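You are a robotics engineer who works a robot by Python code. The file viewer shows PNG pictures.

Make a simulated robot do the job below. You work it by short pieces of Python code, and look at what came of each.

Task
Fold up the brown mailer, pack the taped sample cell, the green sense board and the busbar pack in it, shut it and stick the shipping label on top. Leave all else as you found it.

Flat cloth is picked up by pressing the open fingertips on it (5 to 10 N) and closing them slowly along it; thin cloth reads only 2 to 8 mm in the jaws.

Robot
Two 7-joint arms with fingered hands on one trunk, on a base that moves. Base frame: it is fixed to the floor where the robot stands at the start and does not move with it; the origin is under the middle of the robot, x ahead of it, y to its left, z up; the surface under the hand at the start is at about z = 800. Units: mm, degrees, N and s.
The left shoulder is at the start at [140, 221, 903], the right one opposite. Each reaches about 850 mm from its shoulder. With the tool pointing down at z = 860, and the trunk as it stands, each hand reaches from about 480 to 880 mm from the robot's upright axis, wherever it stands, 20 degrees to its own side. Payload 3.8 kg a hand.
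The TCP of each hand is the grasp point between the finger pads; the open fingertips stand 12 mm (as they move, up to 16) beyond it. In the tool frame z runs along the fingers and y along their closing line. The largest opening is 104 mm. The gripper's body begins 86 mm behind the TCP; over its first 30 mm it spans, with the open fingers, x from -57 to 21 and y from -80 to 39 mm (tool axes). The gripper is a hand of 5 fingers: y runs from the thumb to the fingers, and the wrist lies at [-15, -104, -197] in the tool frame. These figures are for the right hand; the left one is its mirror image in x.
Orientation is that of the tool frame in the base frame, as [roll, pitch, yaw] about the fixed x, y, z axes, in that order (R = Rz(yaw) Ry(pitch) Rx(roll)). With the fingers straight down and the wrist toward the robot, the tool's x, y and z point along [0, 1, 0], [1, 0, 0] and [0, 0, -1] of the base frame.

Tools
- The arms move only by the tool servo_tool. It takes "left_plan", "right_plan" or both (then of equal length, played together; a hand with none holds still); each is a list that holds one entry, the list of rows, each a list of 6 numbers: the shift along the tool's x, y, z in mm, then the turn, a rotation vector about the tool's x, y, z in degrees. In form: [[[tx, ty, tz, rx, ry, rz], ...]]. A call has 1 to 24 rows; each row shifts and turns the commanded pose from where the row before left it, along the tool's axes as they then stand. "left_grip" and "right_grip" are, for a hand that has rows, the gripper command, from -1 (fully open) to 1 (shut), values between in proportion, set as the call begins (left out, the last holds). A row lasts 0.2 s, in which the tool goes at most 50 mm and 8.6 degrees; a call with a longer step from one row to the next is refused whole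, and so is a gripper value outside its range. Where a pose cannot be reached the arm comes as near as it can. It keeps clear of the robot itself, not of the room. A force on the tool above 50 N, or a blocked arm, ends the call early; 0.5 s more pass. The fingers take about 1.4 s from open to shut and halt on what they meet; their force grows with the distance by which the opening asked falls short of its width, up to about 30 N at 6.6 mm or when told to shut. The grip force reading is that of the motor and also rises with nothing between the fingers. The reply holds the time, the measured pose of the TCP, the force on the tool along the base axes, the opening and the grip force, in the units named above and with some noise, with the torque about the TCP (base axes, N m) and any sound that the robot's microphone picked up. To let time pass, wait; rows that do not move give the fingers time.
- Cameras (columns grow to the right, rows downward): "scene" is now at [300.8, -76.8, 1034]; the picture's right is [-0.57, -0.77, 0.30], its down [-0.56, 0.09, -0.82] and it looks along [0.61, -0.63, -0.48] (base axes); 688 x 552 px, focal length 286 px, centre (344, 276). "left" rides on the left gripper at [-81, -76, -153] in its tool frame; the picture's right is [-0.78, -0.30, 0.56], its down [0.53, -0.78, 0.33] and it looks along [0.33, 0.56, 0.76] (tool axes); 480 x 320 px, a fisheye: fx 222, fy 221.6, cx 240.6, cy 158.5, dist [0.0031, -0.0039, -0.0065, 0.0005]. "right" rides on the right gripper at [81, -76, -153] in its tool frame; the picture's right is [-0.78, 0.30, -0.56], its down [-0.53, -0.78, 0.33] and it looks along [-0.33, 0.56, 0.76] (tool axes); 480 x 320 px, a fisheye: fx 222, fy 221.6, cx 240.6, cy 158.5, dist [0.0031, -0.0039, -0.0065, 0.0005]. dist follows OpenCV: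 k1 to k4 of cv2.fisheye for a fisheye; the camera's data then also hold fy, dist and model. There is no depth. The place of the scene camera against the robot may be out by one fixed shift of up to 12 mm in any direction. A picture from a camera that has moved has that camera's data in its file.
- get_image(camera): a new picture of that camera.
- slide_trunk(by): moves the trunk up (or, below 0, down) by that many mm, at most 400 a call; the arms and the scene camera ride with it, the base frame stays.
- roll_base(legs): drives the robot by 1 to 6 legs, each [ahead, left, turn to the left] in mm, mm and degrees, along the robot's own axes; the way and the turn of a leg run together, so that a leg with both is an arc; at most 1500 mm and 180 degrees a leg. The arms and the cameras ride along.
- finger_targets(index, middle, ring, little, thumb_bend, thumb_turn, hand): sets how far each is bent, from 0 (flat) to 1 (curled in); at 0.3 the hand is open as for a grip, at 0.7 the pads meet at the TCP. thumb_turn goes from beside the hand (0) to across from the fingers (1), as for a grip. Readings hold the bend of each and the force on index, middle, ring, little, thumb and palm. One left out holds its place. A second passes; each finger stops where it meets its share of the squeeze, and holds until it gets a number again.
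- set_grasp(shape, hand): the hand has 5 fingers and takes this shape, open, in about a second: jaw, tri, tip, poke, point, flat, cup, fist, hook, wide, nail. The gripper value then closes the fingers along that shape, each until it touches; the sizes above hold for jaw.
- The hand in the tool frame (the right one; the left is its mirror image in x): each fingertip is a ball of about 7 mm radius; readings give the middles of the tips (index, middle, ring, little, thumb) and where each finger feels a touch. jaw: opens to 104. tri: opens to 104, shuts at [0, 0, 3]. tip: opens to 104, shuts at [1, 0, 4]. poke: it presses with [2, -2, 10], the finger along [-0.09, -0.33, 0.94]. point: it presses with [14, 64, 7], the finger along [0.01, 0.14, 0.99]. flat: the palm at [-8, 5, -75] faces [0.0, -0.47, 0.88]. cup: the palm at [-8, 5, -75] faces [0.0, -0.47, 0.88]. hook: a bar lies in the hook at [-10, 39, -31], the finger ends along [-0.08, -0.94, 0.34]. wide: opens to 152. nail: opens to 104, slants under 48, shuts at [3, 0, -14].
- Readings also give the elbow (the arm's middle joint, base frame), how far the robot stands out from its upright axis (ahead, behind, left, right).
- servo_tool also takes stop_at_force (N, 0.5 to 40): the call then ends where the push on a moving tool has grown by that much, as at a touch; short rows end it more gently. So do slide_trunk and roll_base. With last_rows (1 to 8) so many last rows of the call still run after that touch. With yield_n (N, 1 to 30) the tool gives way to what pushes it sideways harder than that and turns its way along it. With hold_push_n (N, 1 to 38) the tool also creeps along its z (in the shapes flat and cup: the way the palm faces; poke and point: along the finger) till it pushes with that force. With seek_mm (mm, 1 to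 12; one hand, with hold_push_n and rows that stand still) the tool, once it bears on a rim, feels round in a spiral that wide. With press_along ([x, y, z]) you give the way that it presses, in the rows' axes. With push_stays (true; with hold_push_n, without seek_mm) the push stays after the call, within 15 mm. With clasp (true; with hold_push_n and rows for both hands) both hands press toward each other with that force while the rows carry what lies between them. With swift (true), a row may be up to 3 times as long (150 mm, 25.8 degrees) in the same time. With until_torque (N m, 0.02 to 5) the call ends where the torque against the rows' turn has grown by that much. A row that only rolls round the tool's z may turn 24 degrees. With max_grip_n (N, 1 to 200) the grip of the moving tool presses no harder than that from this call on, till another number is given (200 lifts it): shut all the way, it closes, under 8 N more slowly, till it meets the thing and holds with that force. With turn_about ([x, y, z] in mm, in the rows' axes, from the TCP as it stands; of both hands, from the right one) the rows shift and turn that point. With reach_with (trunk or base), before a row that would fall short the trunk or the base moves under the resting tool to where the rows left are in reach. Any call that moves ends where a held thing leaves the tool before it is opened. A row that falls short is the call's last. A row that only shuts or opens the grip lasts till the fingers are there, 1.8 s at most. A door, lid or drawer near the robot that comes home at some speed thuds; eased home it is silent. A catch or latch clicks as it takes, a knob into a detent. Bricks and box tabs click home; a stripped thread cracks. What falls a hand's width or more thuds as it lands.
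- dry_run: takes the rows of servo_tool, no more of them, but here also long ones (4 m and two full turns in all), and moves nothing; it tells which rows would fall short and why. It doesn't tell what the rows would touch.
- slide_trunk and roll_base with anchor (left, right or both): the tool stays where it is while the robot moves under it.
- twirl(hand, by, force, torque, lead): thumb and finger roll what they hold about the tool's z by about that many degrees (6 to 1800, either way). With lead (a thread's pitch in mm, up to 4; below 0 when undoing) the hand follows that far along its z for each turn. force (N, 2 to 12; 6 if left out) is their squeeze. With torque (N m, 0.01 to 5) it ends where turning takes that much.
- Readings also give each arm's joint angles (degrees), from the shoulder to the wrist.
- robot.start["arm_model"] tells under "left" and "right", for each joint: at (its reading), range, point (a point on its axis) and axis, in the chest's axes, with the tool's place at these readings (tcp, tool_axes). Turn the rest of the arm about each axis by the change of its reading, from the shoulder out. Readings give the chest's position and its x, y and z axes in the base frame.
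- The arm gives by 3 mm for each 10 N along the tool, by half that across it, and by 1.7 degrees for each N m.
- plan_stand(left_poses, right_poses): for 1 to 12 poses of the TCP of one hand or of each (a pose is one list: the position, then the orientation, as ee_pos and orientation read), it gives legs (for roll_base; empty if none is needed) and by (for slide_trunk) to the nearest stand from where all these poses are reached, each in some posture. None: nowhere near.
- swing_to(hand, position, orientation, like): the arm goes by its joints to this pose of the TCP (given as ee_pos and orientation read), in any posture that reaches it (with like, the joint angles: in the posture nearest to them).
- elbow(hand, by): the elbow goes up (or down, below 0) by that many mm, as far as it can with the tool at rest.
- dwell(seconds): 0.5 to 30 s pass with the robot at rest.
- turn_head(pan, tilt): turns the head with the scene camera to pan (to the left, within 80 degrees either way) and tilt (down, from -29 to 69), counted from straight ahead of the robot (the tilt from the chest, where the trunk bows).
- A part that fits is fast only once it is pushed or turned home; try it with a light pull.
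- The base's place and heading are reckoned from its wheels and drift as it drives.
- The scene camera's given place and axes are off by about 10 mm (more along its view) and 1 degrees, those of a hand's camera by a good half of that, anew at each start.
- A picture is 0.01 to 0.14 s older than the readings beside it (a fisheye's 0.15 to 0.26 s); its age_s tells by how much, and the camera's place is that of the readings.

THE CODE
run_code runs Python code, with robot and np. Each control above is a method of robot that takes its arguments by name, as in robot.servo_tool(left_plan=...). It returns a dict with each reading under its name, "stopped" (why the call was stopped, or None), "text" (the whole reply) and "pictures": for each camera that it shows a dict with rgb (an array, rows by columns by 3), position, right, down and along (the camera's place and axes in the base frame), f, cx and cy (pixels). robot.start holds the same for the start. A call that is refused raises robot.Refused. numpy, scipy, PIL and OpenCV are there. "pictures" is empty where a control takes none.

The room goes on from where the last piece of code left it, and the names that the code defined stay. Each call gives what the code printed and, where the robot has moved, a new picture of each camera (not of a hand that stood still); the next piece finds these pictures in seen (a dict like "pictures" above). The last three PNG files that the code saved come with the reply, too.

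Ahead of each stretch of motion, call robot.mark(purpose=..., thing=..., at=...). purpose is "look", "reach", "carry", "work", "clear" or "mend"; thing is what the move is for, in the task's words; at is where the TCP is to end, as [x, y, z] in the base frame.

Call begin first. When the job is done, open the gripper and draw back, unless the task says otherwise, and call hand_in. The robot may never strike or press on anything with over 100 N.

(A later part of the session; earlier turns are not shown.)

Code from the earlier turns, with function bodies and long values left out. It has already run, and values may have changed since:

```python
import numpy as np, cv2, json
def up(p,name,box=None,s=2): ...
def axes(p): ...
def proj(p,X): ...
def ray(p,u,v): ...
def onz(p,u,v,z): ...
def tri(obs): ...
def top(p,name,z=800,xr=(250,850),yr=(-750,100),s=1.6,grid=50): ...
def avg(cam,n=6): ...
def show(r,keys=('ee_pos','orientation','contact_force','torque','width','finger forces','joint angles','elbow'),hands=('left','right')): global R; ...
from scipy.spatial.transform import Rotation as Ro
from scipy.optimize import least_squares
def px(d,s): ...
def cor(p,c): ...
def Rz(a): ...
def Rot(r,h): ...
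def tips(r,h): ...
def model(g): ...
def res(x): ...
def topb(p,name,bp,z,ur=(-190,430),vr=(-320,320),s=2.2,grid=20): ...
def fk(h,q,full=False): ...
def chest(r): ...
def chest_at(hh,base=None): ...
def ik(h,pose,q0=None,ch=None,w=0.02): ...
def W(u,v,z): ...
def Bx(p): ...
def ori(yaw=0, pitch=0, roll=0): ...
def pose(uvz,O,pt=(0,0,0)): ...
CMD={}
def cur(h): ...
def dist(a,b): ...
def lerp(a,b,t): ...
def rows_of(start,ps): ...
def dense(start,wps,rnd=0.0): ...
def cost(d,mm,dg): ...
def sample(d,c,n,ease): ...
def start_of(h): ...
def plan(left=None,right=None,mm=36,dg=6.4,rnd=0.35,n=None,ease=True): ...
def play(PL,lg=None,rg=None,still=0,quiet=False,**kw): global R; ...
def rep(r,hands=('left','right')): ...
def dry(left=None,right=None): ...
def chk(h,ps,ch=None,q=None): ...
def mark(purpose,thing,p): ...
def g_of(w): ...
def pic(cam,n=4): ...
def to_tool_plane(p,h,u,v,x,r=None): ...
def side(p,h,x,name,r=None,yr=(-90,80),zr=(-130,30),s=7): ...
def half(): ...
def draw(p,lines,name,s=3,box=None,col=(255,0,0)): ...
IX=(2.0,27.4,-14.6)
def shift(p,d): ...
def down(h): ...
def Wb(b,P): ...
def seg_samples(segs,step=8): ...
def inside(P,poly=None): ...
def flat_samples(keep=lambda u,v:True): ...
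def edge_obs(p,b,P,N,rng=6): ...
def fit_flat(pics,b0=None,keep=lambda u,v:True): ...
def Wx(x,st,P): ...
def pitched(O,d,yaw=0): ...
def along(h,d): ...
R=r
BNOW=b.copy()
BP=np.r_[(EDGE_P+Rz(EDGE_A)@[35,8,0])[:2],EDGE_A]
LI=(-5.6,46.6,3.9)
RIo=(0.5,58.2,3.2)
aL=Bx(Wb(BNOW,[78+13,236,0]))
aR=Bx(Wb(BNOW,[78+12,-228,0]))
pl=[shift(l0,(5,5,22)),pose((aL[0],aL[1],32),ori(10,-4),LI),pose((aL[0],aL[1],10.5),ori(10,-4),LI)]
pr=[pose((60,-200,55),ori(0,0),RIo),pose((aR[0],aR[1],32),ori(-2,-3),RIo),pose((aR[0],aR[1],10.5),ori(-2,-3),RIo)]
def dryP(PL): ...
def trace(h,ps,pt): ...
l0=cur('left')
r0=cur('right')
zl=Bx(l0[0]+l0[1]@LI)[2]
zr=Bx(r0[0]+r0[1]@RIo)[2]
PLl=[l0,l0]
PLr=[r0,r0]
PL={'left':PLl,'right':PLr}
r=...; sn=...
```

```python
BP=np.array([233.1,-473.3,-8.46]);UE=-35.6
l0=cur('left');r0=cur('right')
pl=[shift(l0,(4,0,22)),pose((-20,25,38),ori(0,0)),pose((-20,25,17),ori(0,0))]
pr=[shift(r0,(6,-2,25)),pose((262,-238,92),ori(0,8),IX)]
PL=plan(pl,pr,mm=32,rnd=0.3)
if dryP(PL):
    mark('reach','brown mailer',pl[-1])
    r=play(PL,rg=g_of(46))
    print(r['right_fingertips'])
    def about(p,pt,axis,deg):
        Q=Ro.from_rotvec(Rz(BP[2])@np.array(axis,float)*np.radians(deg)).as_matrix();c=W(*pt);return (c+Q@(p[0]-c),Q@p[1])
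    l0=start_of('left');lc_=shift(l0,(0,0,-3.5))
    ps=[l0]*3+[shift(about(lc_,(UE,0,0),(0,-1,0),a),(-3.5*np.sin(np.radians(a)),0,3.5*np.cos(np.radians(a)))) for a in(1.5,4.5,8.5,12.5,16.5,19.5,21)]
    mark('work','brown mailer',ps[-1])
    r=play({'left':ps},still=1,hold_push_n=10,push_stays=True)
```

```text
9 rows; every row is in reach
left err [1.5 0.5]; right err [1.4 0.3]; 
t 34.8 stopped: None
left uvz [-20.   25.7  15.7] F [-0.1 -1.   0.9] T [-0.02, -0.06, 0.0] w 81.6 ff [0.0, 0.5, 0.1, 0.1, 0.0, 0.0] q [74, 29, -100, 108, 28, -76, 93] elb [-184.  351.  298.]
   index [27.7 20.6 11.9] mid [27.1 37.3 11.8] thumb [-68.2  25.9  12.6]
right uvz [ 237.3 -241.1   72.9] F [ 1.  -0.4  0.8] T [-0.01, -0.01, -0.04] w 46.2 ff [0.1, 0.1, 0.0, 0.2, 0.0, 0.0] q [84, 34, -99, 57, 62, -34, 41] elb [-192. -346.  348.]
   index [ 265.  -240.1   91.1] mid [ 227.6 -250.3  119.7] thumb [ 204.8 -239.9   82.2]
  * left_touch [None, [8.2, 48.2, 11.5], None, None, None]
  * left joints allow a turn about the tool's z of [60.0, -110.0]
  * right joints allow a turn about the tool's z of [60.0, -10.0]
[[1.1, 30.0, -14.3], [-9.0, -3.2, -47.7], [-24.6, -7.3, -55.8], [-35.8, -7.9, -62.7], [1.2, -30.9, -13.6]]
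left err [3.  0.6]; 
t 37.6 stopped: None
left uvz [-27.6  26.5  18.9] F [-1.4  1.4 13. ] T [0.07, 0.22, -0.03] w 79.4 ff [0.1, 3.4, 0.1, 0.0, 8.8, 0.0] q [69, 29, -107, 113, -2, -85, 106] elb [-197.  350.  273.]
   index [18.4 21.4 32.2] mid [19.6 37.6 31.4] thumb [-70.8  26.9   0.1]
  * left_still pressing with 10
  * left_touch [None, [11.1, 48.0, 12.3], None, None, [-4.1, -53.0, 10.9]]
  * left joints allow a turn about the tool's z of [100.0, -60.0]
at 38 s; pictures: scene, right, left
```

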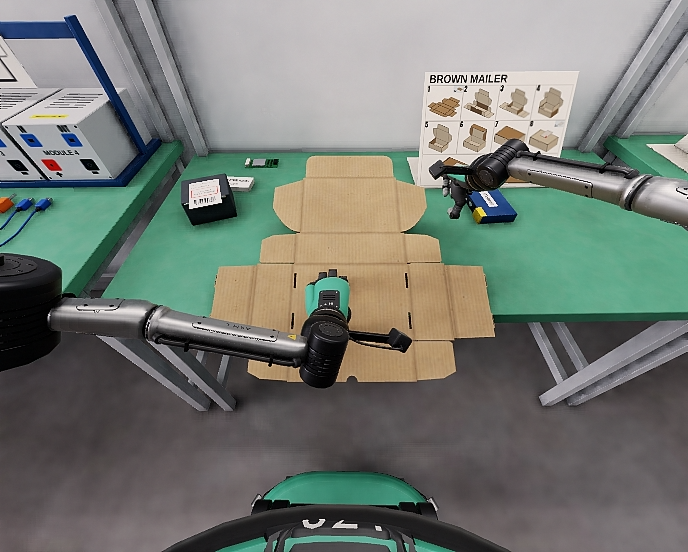

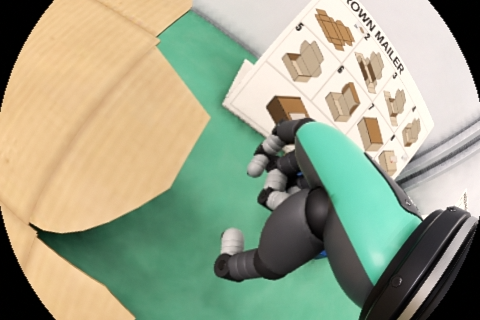

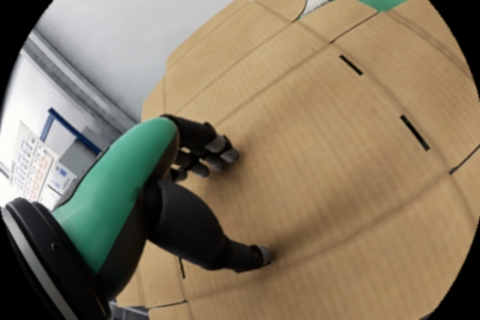

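```python
HZ=1.1
HIN={'F':('base',(-81.5,0),(0,1,0)),'B':('base',(81.5,0),(0,-1,0)),'lid':('B',(160,0),(0,-1,0)),'tuck':('lid',(322,0),(0,-1,0))}
for sd,sg in(('L',1),('R',-1)):
    ax=(sg,0,0)
    HIN.update({'eF'+sd:('F',(0,124*sg),ax),'eB'+sd:('B',(0,124*sg),ax),'fl'+sd:('lid',(0,115*sg),ax),'o'+sd:('base',(0,126.5*sg),ax),'a'+sd:('o'+sd,(0,206*sg),ax),'i'+sd:('a'+sd,(0,212*sg),ax)})
POLY={'base':[(-81.5,126.5),(81.5,126.5),(81.5,-126.5),(-81.5,-126.5)],'F':[(-81.5,124),(-160,124),(-160,10),(-150,0),(-160,-10),(-160,-124),(-81.5,-124)],'B':[(81.5,124),(160,124),(160,-124),(81.5,-124)],
'lid':[(160,115),(322,115),(322,-115),(160,-115)],'tuck':[(322,111),(380,111),(390,107),(394,98),(394,-98),(390,-107),(380,-111),(322,-111)]}
for sd,sg in(('L',1),('R',-1)):
    m_=lambda L:[(u,v*sg) for u,v in L]
    POLY['eF'+sd]=m_([(-85,124),(-85,201),(-142,201),(-155,177),(-158,124)]);POLY['eB'+sd]=m_([(85,124),(85,201),(142,201),(155,177),(158,124)])
    POLY['fl'+sd]=m_([(162,115),(166,132),(175,146),(190,160),(230,185),(290,185),(313,118),(313,115)])
    POLY['o'+sd]=m_([(-82,126.5),(-82,206),(82,206),(82,126.5)]);POLY['a'+sd]=m_([(-79,206),(-79,212),(79,212),(79,206)]);POLY['i'+sd]=m_([(-79,212),(-76,288.5),(76,288.5),(79,212)])
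def rot_about(P,c,ax,deg): return (P-c)@Ro.from_rotvec(np.array(ax,float)*np.radians(deg)).as_matrix().T+c
def mp(pn,pts,A,zz=HZ):
    P=np.atleast_2d(np.array(pts,float))
    if P.shape[1]==2:P=np.c_[P,np.full(len(P),zz)]
    while pn!='base':
        par,c,ax=HIN[pn];P=rot_about(P,np.array([*c,HZ]),ax,A.get(pn,0));pn=par
    P=P@Rz(A.get('yaw',0)).T+[A.get('du',0),A.get('dv',0),A.get('dz',0)]
    if A.get('tip'):P=rot_about(P,np.array([UE,0,0]),(0,-1,0),A['tip'])
    return P
def mw(pn,pts,A,zz=HZ): return Wb(BP,mp(pn,pts,A,zz))
def wire(A,names=None): return [mw(k,v+v[:1],A) for k,v in POLY.items() if names is None or k in names]
def fitm(obs,A,free,prior=None):
    def f(x):
        B=dict(A);B.update(zip(free,x));e=[proj(p,mw(pn,[pt],B)[0])-uv for p,pn,pt,uv in obs]
        e.append(np.array([(B[k]-A.get(k,0))/(prior or {}).get(k,60) for k in free]));return np.concatenate(e)
    s=least_squares(f,[A.get(k,0) for k in free],loss='soft_l1');B=dict(A);B.update(zip(free,s.x))
    print({k:round(float(B[k]),1) for k in free},'res',s.fun[:2*len(obs)].round(1).tolist());return B
sn=pic('scene');rn=pic('right');ln=pic('left')
obs=[(sn,'flR',(290,-185),(426,188)),(sn,'flL',(290,185),(277,187)),(sn,'lid',(161,115),(300,233)),(sn,'lid',(161,-116),(406,233)),(sn,'iR',(76,-288.5),(483,267)),(sn,'iR',(-76,-288.5),(495,337)),(sn,'iL',(76,288.5),(218,266)),(sn,'F',(-160,-124),(417,382)),
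(rn,'flR',(290,-185),(210,117)),(rn,'flR',(230,-185),(170,188)),(rn,'flR',(313,-118),(157,43)),(rn,'lid',(161,-116),(33,226))]
A=fitm(obs,dict(tip=20,B=-3),['tip','B','lid','flR','du','dv','yaw'],dict(flR=5,lid=4))
print(mp('flR',[(290,-185),(304,-145),(313,-118)],A))
draw(sn,wire(A),'a.png',s=4,box=(190,130,530,400));draw(rn,wire(A),'b.png')
```

```text
{'tip': 20.8, 'B': -4.8, 'lid': 4.0, 'flR': -5.2, 'du': -2.6, 'dv': -0.3, 'yaw': 0.0} res [-2.3, 0.2, -3.1, 0.2, -0.1, 0.7, -5.7, 0.2, -0.4, -0.9, 0.3, -0.3, 0.1, 1.5, 0.1, -0.2, 1.4, 0.9, 0.0, 0.6, 2.0, 0.4, -3.1, -1.2]
[[ 270.98 -184.81  101.68]
 [ 282.87 -144.97  109.89]
 [ 290.48 -118.08  115.27]]
at 38 s; pictures: a.png, b.png
```

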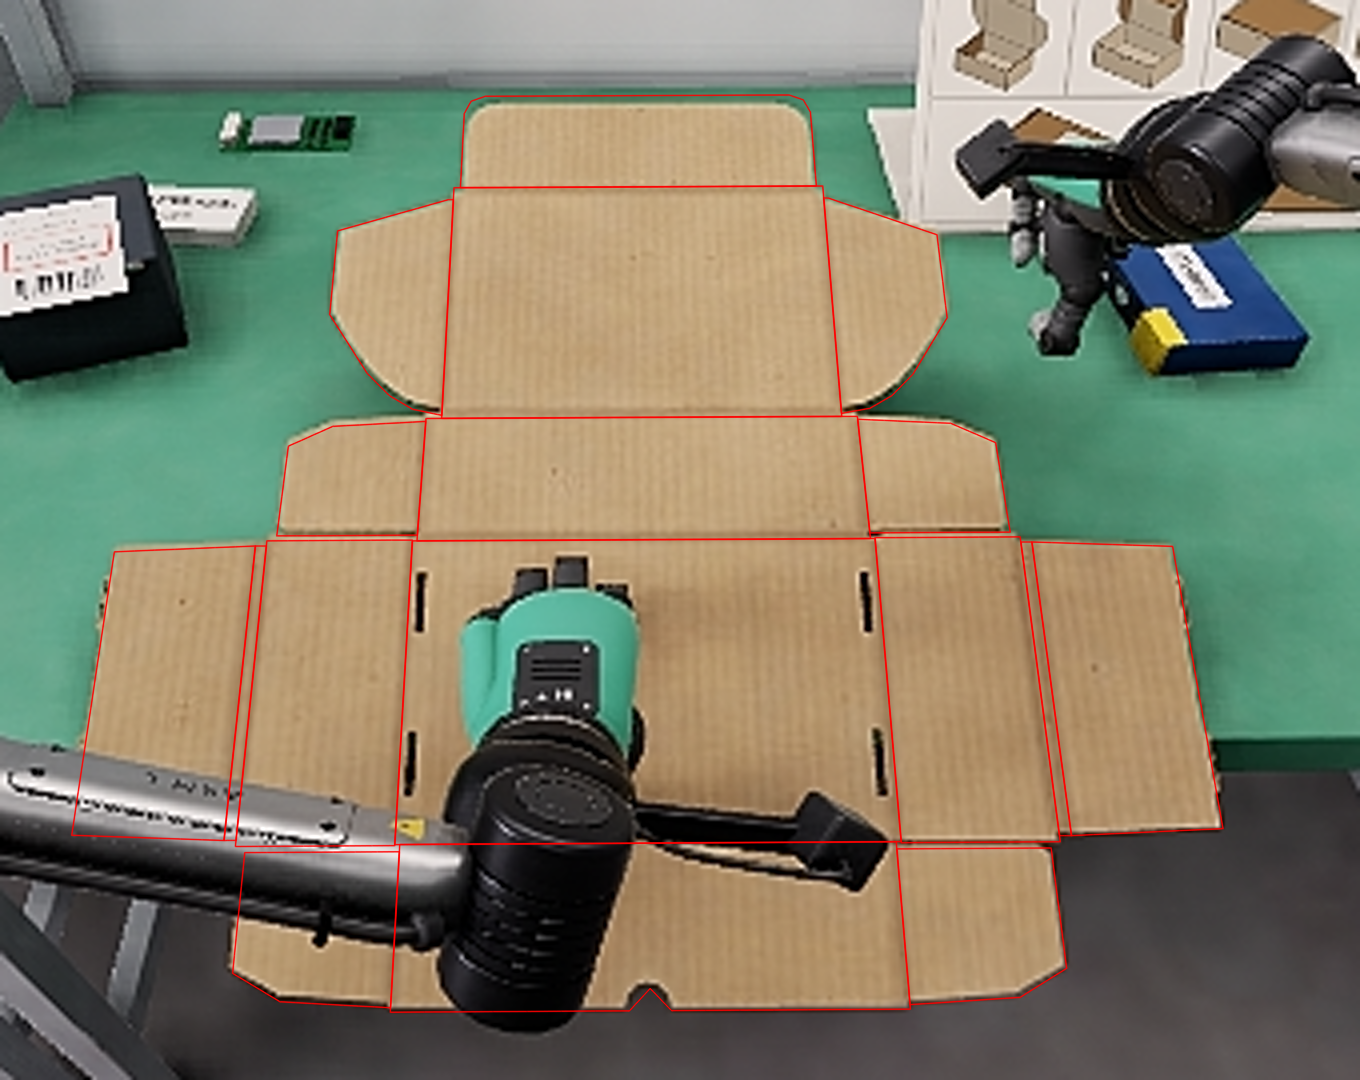

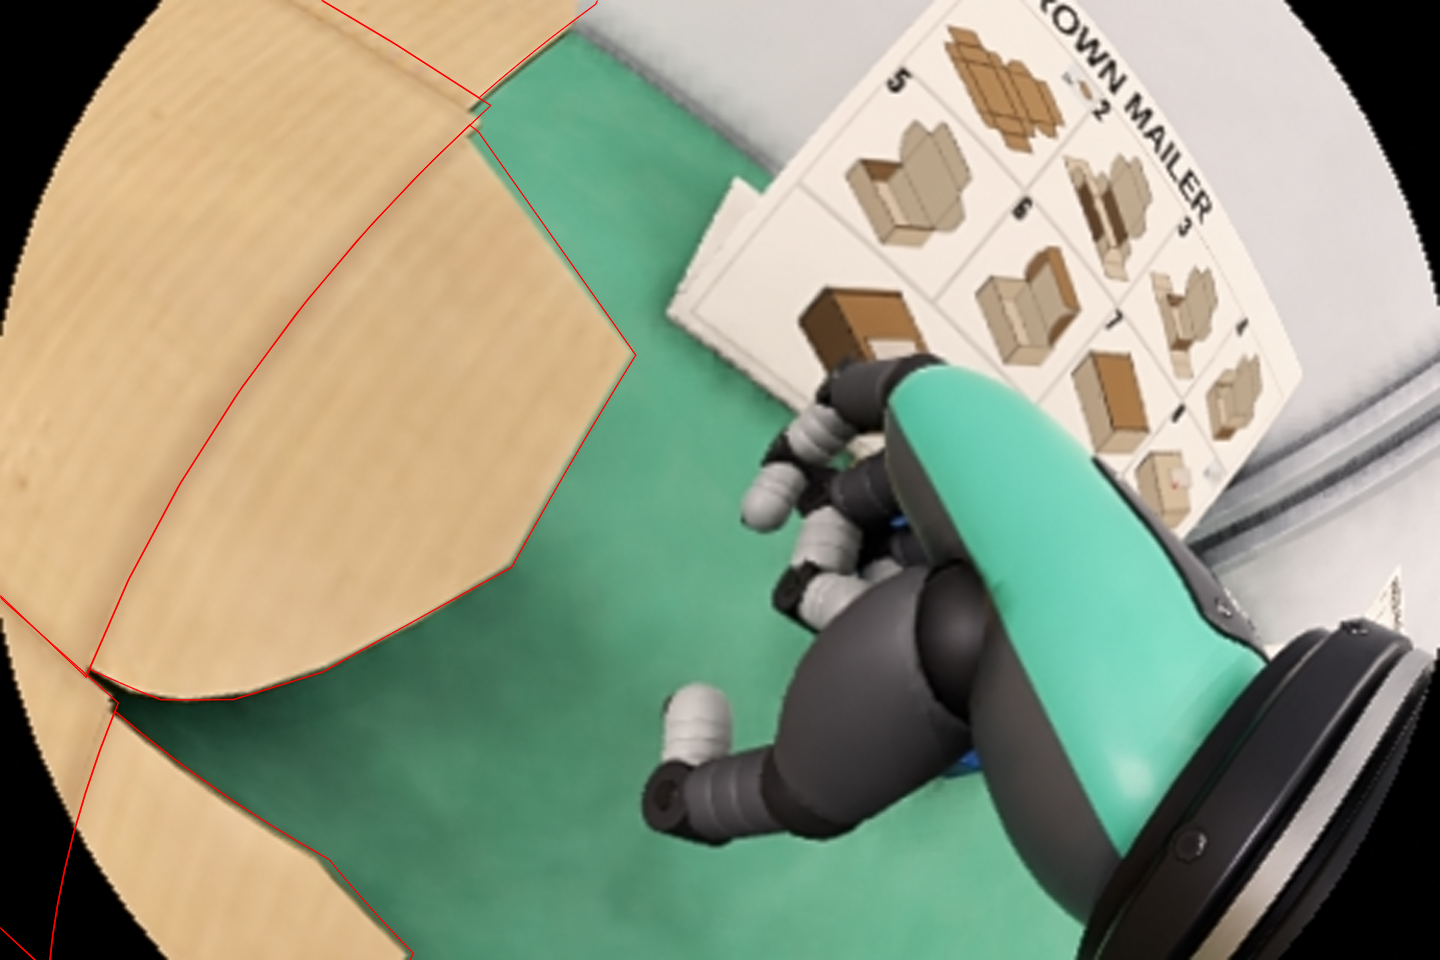

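```python
IX=(1.1,30.0,-14.3);TH=(1.2,-30.9,-13.6)
A=fitm([o for o in obs if o[3]!=(406,233)],dict(tip=20.5,B=-2),['tip','B','lid','flR','du','dv','yaw'],dict(flR=1,lid=1))
def fl_pt(ul,v,n,A): return mp('flR',[(ul,v,n)],A)[0]
h0=fl_pt(313,-205,-9,A);h1=fl_pt(313,-148,-12,A);h2=fl_pt(293,-148,-11.5,A);print(h0,h1,h2)
OH=ori(0,-3)
pr=[pose(h0+[0,0,3],ori(0,-1),IX),pose(fl_pt(308,-165,-10,A),OH,IX),pose(h2,OH,IX)]
PL=plan(None,pr,mm=18,rnd=0.35);trace('right',PL['right'],IX);trace('right',PL['right'],TH)
if dryP(PL):
    mark('reach','brown mailer lid',pr[-1]);r=play(PL)
    rn=pic('right');draw(rn,wire(A),'b.png',s=5,box=(120,80,360,300))
```

```text
{'tip': 19.3, 'B': -1.0, 'lid': 0.5, 'flR': -1.1, 'du': -2.9, 'dv': 0.7, 'yaw': -0.1} res [-2.1, -0.4, -3.1, 0.8, -0.4, 0.6, -1.3, -0.1, 0.0, -0.1, 0.2, 1.8, -0.1, 0.0, 2.3, -0.0, 0.5, 0.7, 0.6, 2.3, -4.2, -1.5]
[ 294.81 -204.41  101.5 ] [ 295.48 -147.36   99.74] [ 276.39 -147.35   93.77]
right [[273.0, -229.0, 96.0], [285.0, -216.0, 100.0], [293.0, -196.0, 103.0], [291.0, -174.0, 101.0], [285.0, -157.0, 97.0], [276.0, -147.0, 94.0]]
right [[213.0, -229.0, 89.0], [224.0, -216.0, 98.0], [232.0, -196.0, 104.0], [230.0, -174.0, 103.0], [224.0, -157.0, 100.0], [216.0, -147.0, 96.0]]
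6 rows; every row is in reach
right err [1.8 0.3]; 
t 39.3 stopped: None
right uvz [ 246.3 -148.2   79.4] F [ 1.6 -0.7 -0.1] T [-0.01, 0.06, -0.03] w 47.3 ff [1.7, 2.2, 0.0, 0.0, 0.1, 0.0] q [85, 14, -94, 34, 75, -48, 27] elb [-158. -247.  349.]
   index [ 277.5 -147.    92. ] mid [ 245.4 -157.7  126.2] thumb [ 216.2 -147.    94.7]
  * left_still pressing with 10
  * left_touch [None, [9.9, 45.4, 10.9], None, None, [-3.7, -56.0, 9.8]]
  * right_touch [[0.5, 34.1, -20.8], [-9.7, 28.5, -22.2], None, None, None]
  * right joints allow a turn about the tool's z of [30.0, -20.0]
at 39 s; pictures: scene, right, b.png
```

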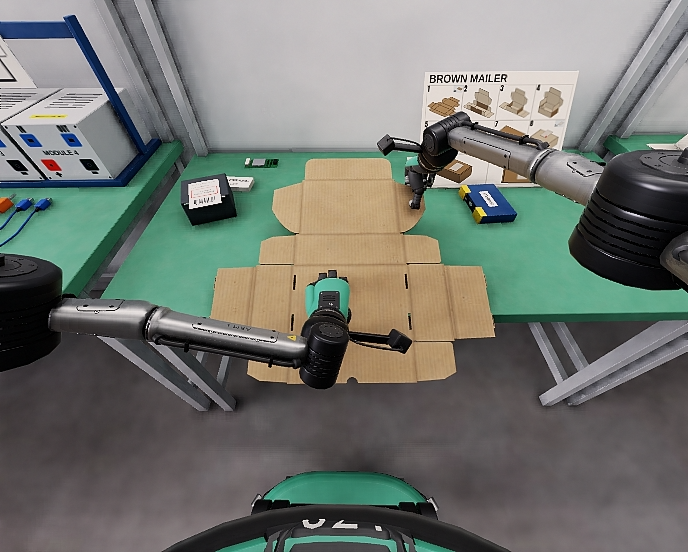

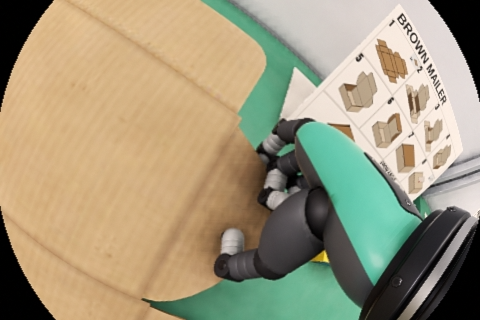

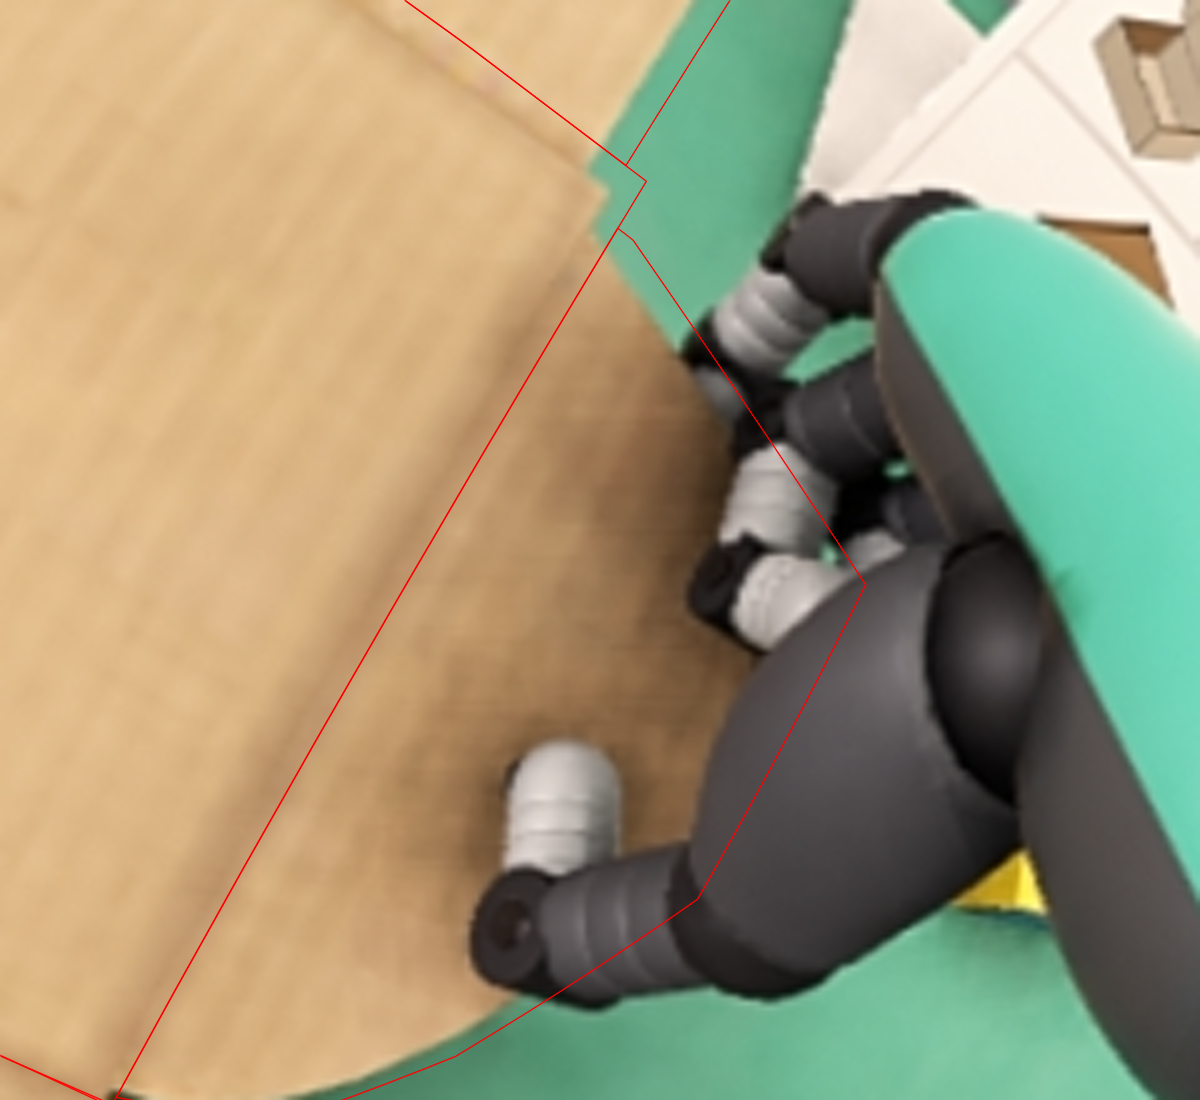

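```python
sn=pic('scene')
def Z(x,y,s,box): return ((x+.5)/s-.5+box[0],(y+.5)/s-.5+box[1])
bx=(120,80)
up(sn,'a.png',box=(250,140,460,300),s=6)
obs=[(rn,'flR',(313,-118),Z(592,235,5,bx)),(rn,'lid',(322,-115),Z(610,188,5,bx)),(rn,'lid',(161,-116),Z(110,1097,5,bx)),(sn,'flL',(290,185),(276,188)),(sn,'lid',(161,115),(300,233)),(sn,'iR',(76,-288.5),(483,267)),(sn,'iR',(-76,-288.5),(495,337)),(sn,'iL',(76,288.5),(218,266)),(sn,'F',(-160,-124),(417,382))]
A2=fitm(obs,A,['tip','B','lid','du','dv','yaw'],dict(lid=2))
def local(pn,P,A):
    o=mp(pn,[(0,0,0),(1,0,0),(0,1,0),(0,0,1)],A);return (o[1:]-o[0])@(np.array(P)-o[0])
print(local('flR',Bx(tips(R,'right')[0]),A2))
draw(sn,wire(A2),'a.png',s=6,box=(250,140,460,300));draw(rn,wire(A2),'b.png',s=5,box=(120,80,360,300))
```

```text
{'tip': 20.8, 'B': -5.2, 'lid': -0.4, 'du': -2.2, 'dv': 1.6, 'yaw': 0.0} res [1.3, 1.6, -0.0, 0.0, 0.8, -0.3, -1.9, 2.1, -1.0, 0.7, -1.2, -1.0, -0.8, -0.4, -1.0, 1.3, -1.1, -0.3]
[ 293.57 -148.78   -4.36]
at 39 s; pictures: a.png, b.png
```

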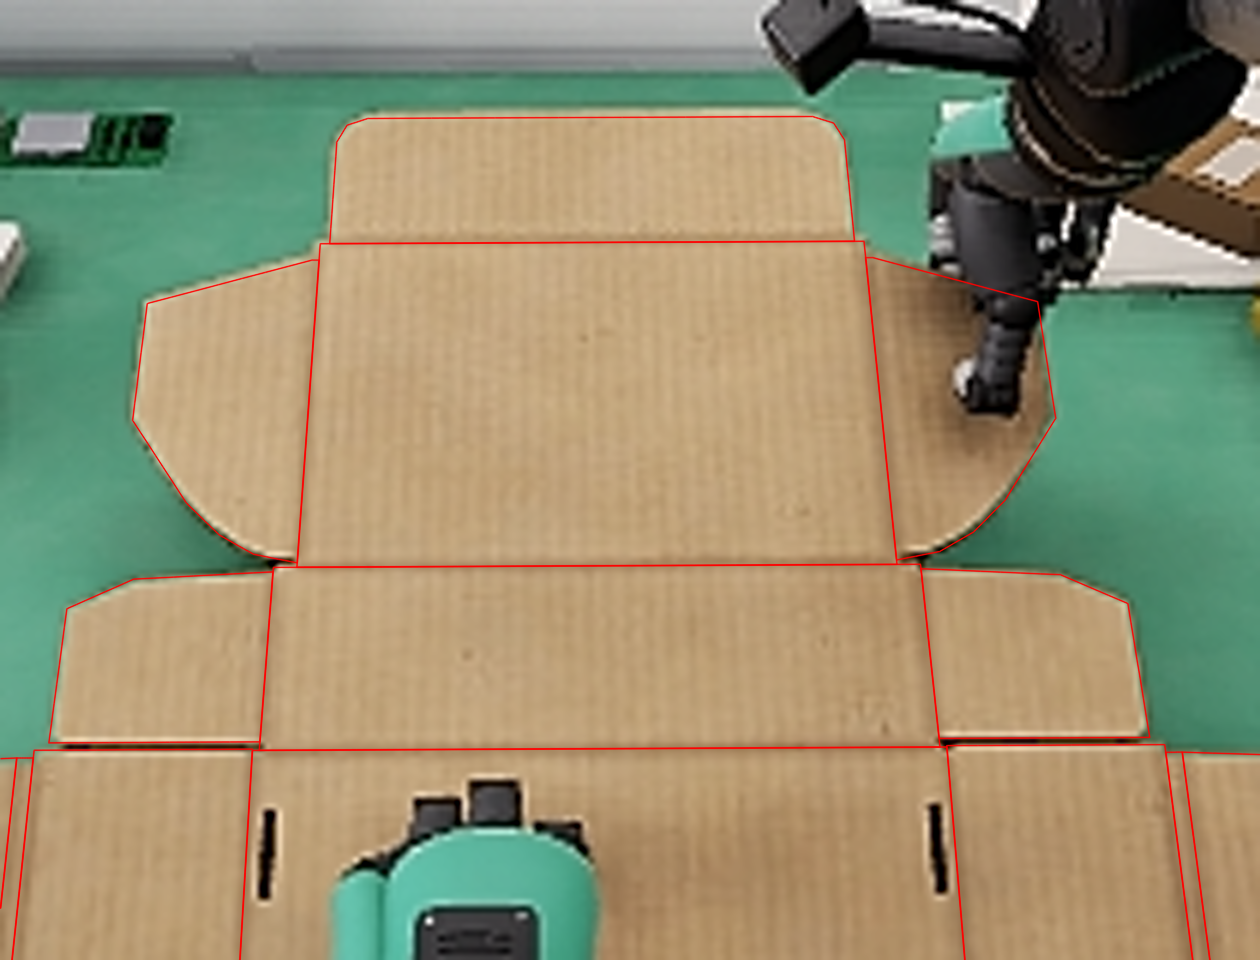

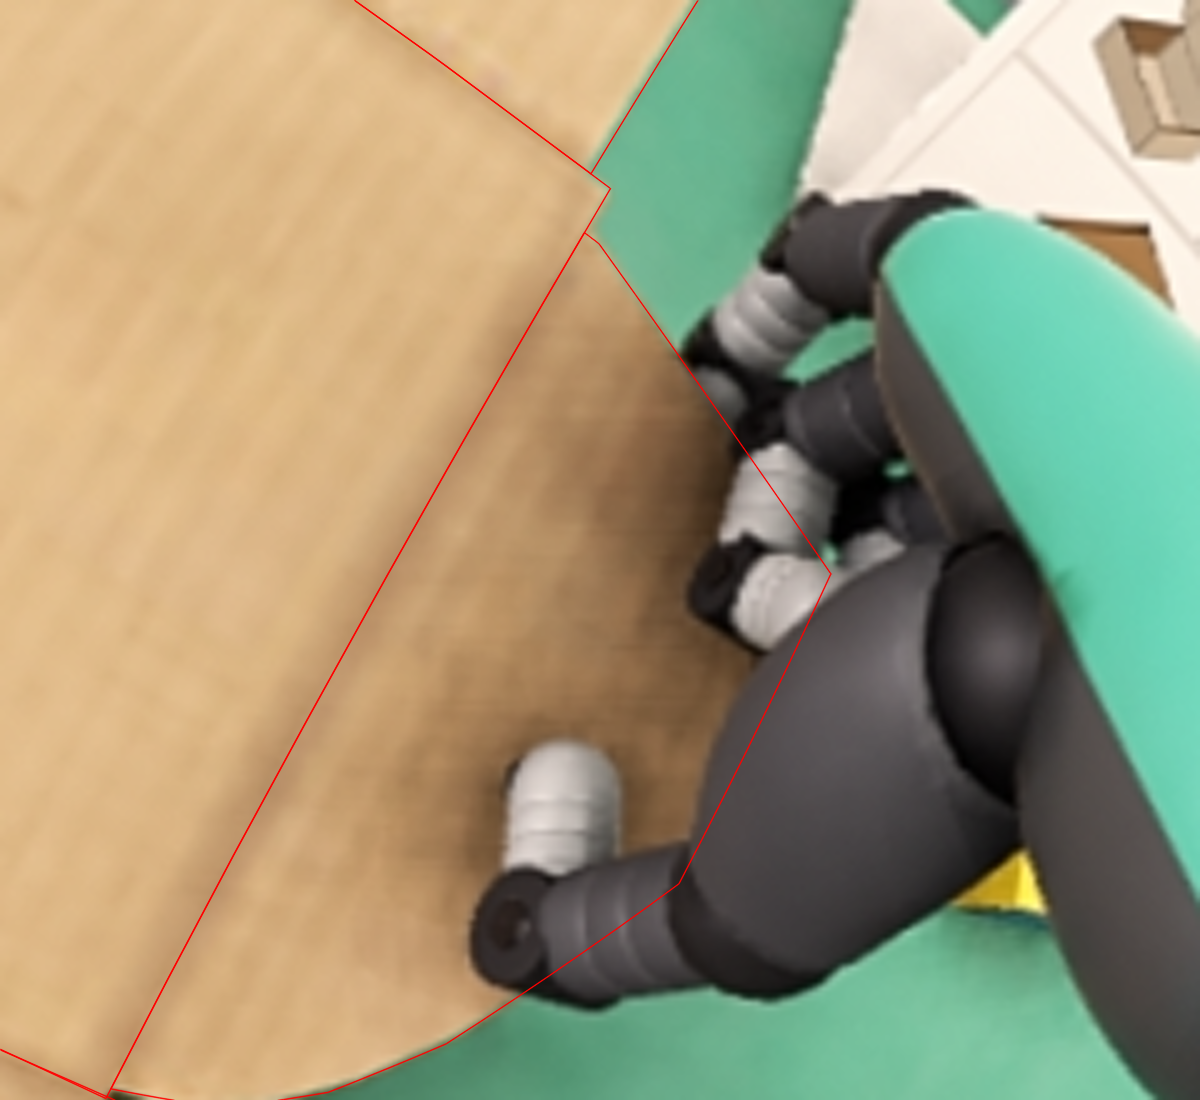

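```python
l0=cur('left');CMD.pop('left',None)
tp0=20.8
tl=[19,15.5,11,6.5,2.5,0,-1.2];ph=[17,20,24,29,35,42,50]
PLl=[about(l0,(UE,0,0),(0,-1,0),t-tp0) for t in tl];PLl[-1]=shift(PLl[-1],(0,0,-0.5))
HK=(294.5,-148.8,-7.5)
def hook(phi,tip=0,pitch=-3,du=-1): return pose(fl_pt(*HK,dict(tip=tip,B=phi-tip,du=du,dv=1)),ori(0,pitch),IX)
PLr=[hook(p_,max(t,0),du=-2.2+1.2*(1-max(t,0)/tp0)) for p_,t in zip(ph,tl)]
for p_ in(58,66,74,82,89,95,99,101): PLr.append(hook(p_));PLl.append(PLl[-1])
PL={'left':PLl,'right':PLr}
if dryP(PL):
    mark('work','brown mailer back wall',PLr[-1]);r=play(PL,still=2)
```

```text
15 rows; every row is in reach
left err [2.  1.8]; right err [2.2 0.3]; 
t 44.1 stopped: None
left uvz [-20.4  24.6  14. ] F [-1.7  0.5 10.9] T [0.05, -0.52, 0.01] w 79.6 ff [0.0, 11.0, 0.0, 0.1, 0.0, 0.0] q [72, 29, -99, 107, 26, -76, 93] elb [-188.  354.  296.]
   index [27.3 19.3 10.6] mid [27.8 35.6 10.1] thumb [-67.9  23.7  10.6]
right uvz [  19.3 -148.5  197.8] F [ 1.2 -0.1  0.6] T [0.01, 0.06, 0.0] w 45.9 ff [1.0, 0.1, 0.0, 0.0, 0.0, 0.0] q [104, 56, -101, 118, 63, -69, 67] elb [-260. -431.  427.]
   index [  50.  -146.7  210.7] mid [  18.4 -158.   244.6] thumb [ -10.8 -147.4  213.1]
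  * left_mean force [-2.81, 0.99, 11.65]
  * left_touch [None, [9.3, 49.4, 11.8], None, None, None]
  * right_mean force [1.01, -0.36, 0.57]
  * right_touch [[1.4, 23.2, -12.7], None, None, None, None]
  * left joints allow a turn about the tool's z of [60.0, -110.0]
  * right joints allow a turn about the tool's z of [130.0, -200.0]
at 44 s; pictures: scene, right, left
```

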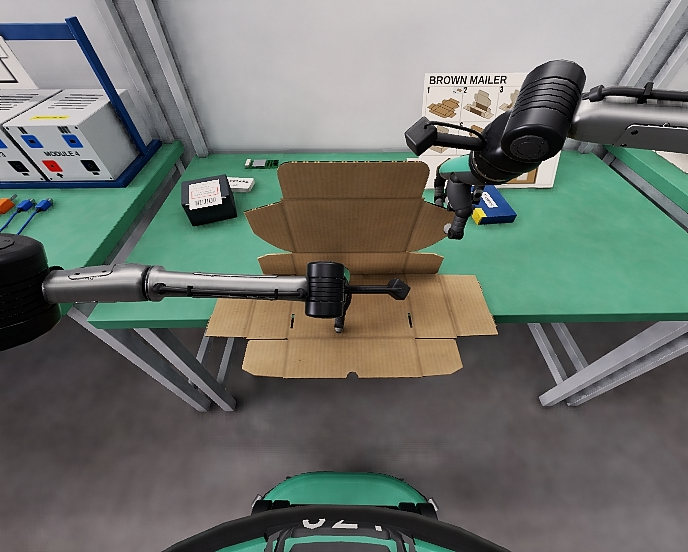

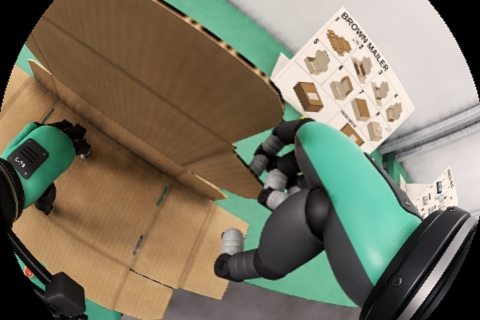

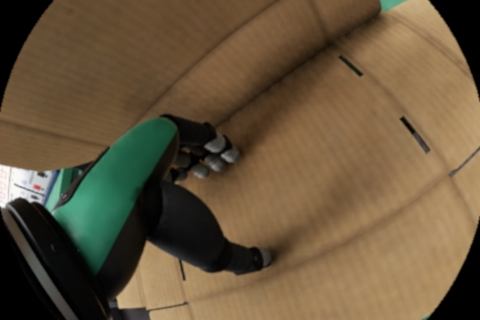

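```python
sn=pic('scene');rn=pic('right');ln=pic('left')
print(fit_flat([sn],BP,keep=lambda u,v:-20<u<80))
A=dict(B=92,lid=14,flR=8,du=-1,dv=0)
draw(sn,wire(A),'a.png',s=4.5,box=(190,130,530,400));draw(rn,wire(A),'b.png')
```

```text
(array([ 235.76, -473.7 ,   -9.22]), 25, 0.16947267507824573)
at 44 s; pictures: a.png, b.png
```

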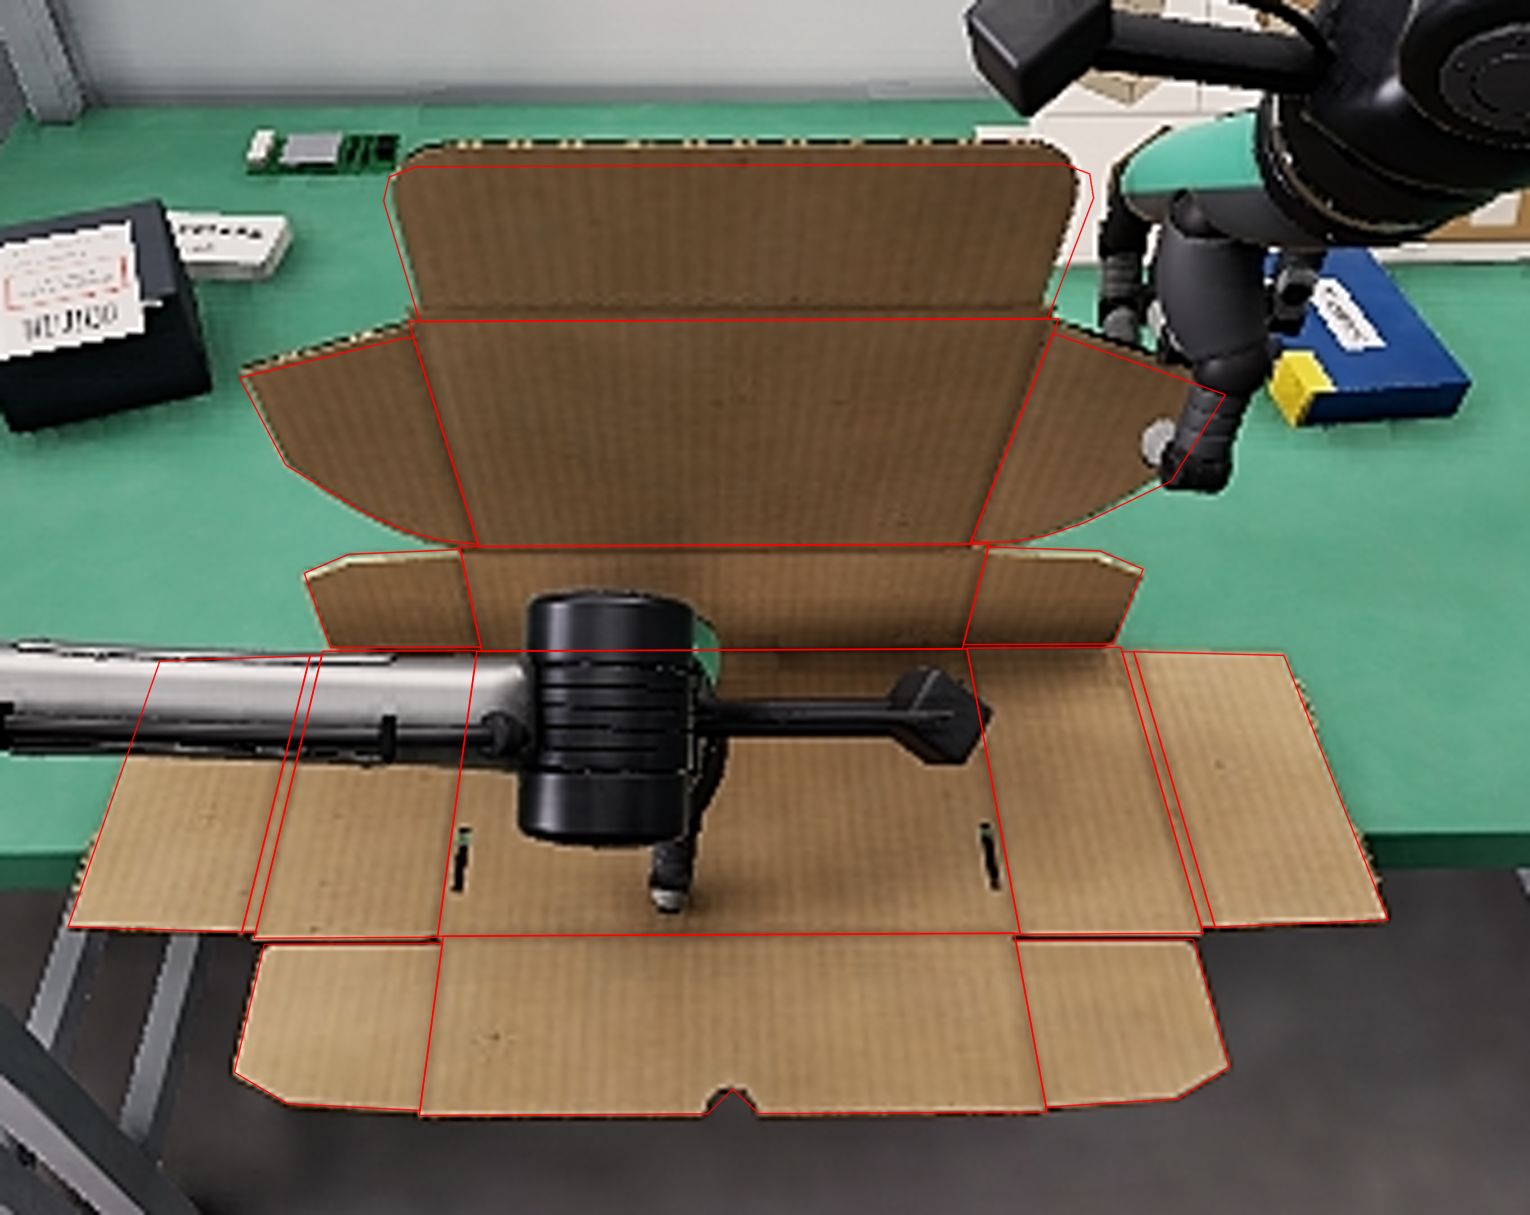

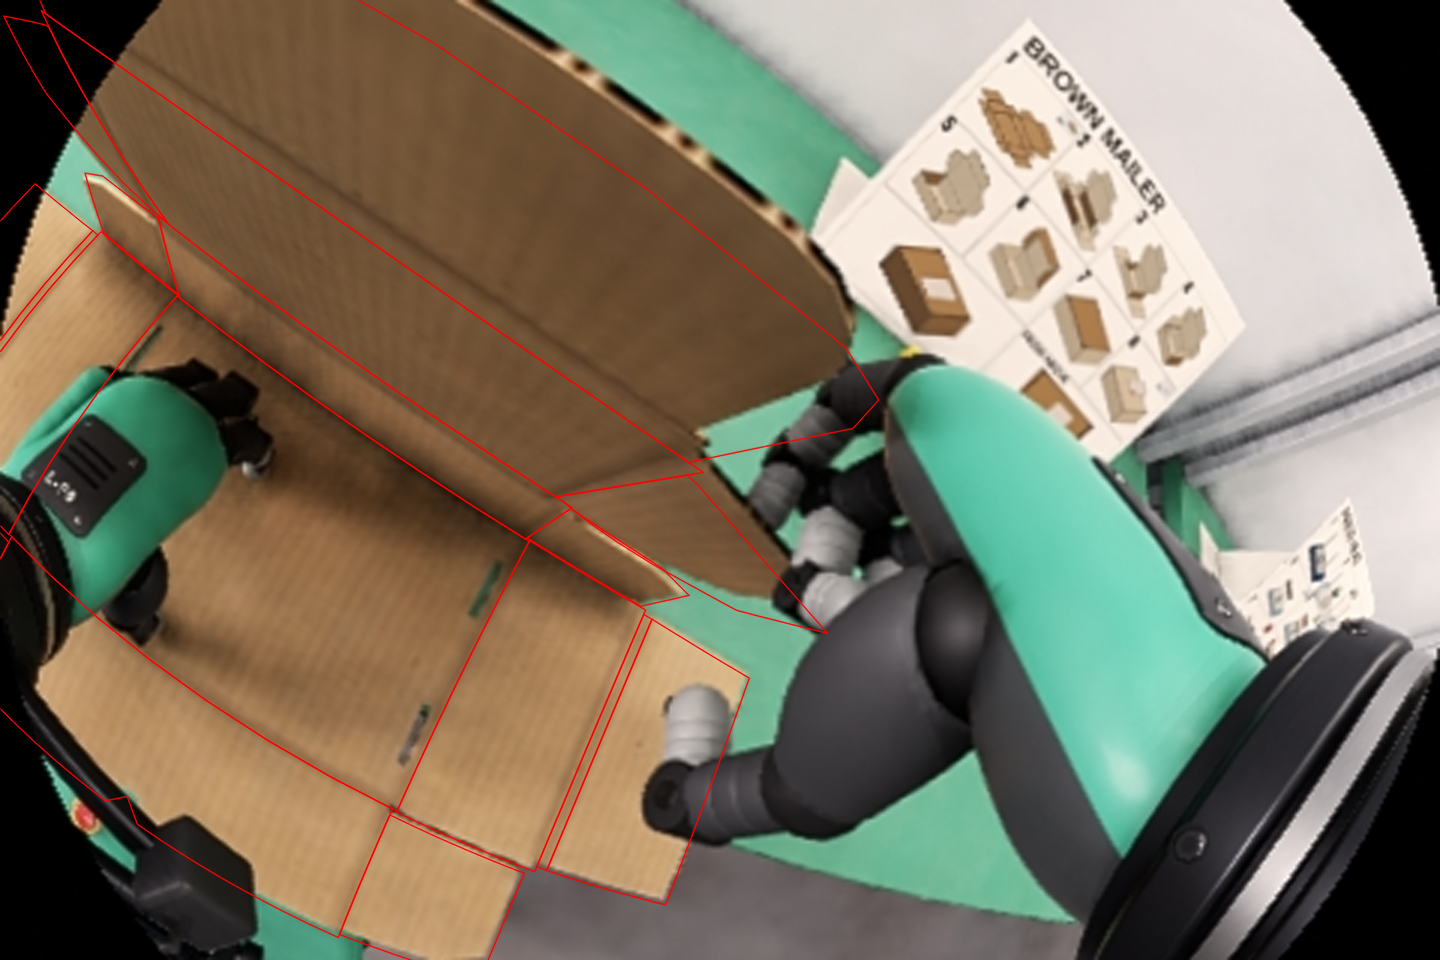

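```python
ps=[hook(p_) for p_ in(105,111,116,118,118,114,107,100,94,90,88)]
mark('work','brown mailer back wall',ps[-1]);r=play({'right':ps},still=2)
sn=pic('scene');rn=pic('right')
A=dict(B=90,lid=0,flR=0,du=-1,dv=0)
draw(sn,wire(A),'a.png',s=4.5,box=(190,110,530,400));draw(rn,wire(A),'b.png')
```

```text
right err [2.  0.5]; 
t 46.8 stopped: None
right uvz [  64.6 -150.5  201.3] F [-0.2  0.2  0. ] T [0.01, 0.03, 0.01] w 46.2 ff [0.4, 0.0, 0.1, 0.1, 0.0, 0.0] q [104, 50, -100, 107, 66, -67, 62] elb [-241. -415.  429.]
   index [  95.5 -148.7  214.1] mid [  63.9 -160.1  248.1] thumb [  34.6 -149.4  216.7]
  * left_mean force [-0.32, 0.24, 11.26]
  * left_touch [None, [9.9, 48.4, 12.0], None, None, None]
  * right_mean force [0.35, 0.01, -0.17]
  * right_touch [[1.2, 24.2, -13.9], None, None, None, None]
  * right joints allow a turn about the tool's z of [140.0, -140.0]
at 47 s; pictures: scene, right, a.png, b.png
```

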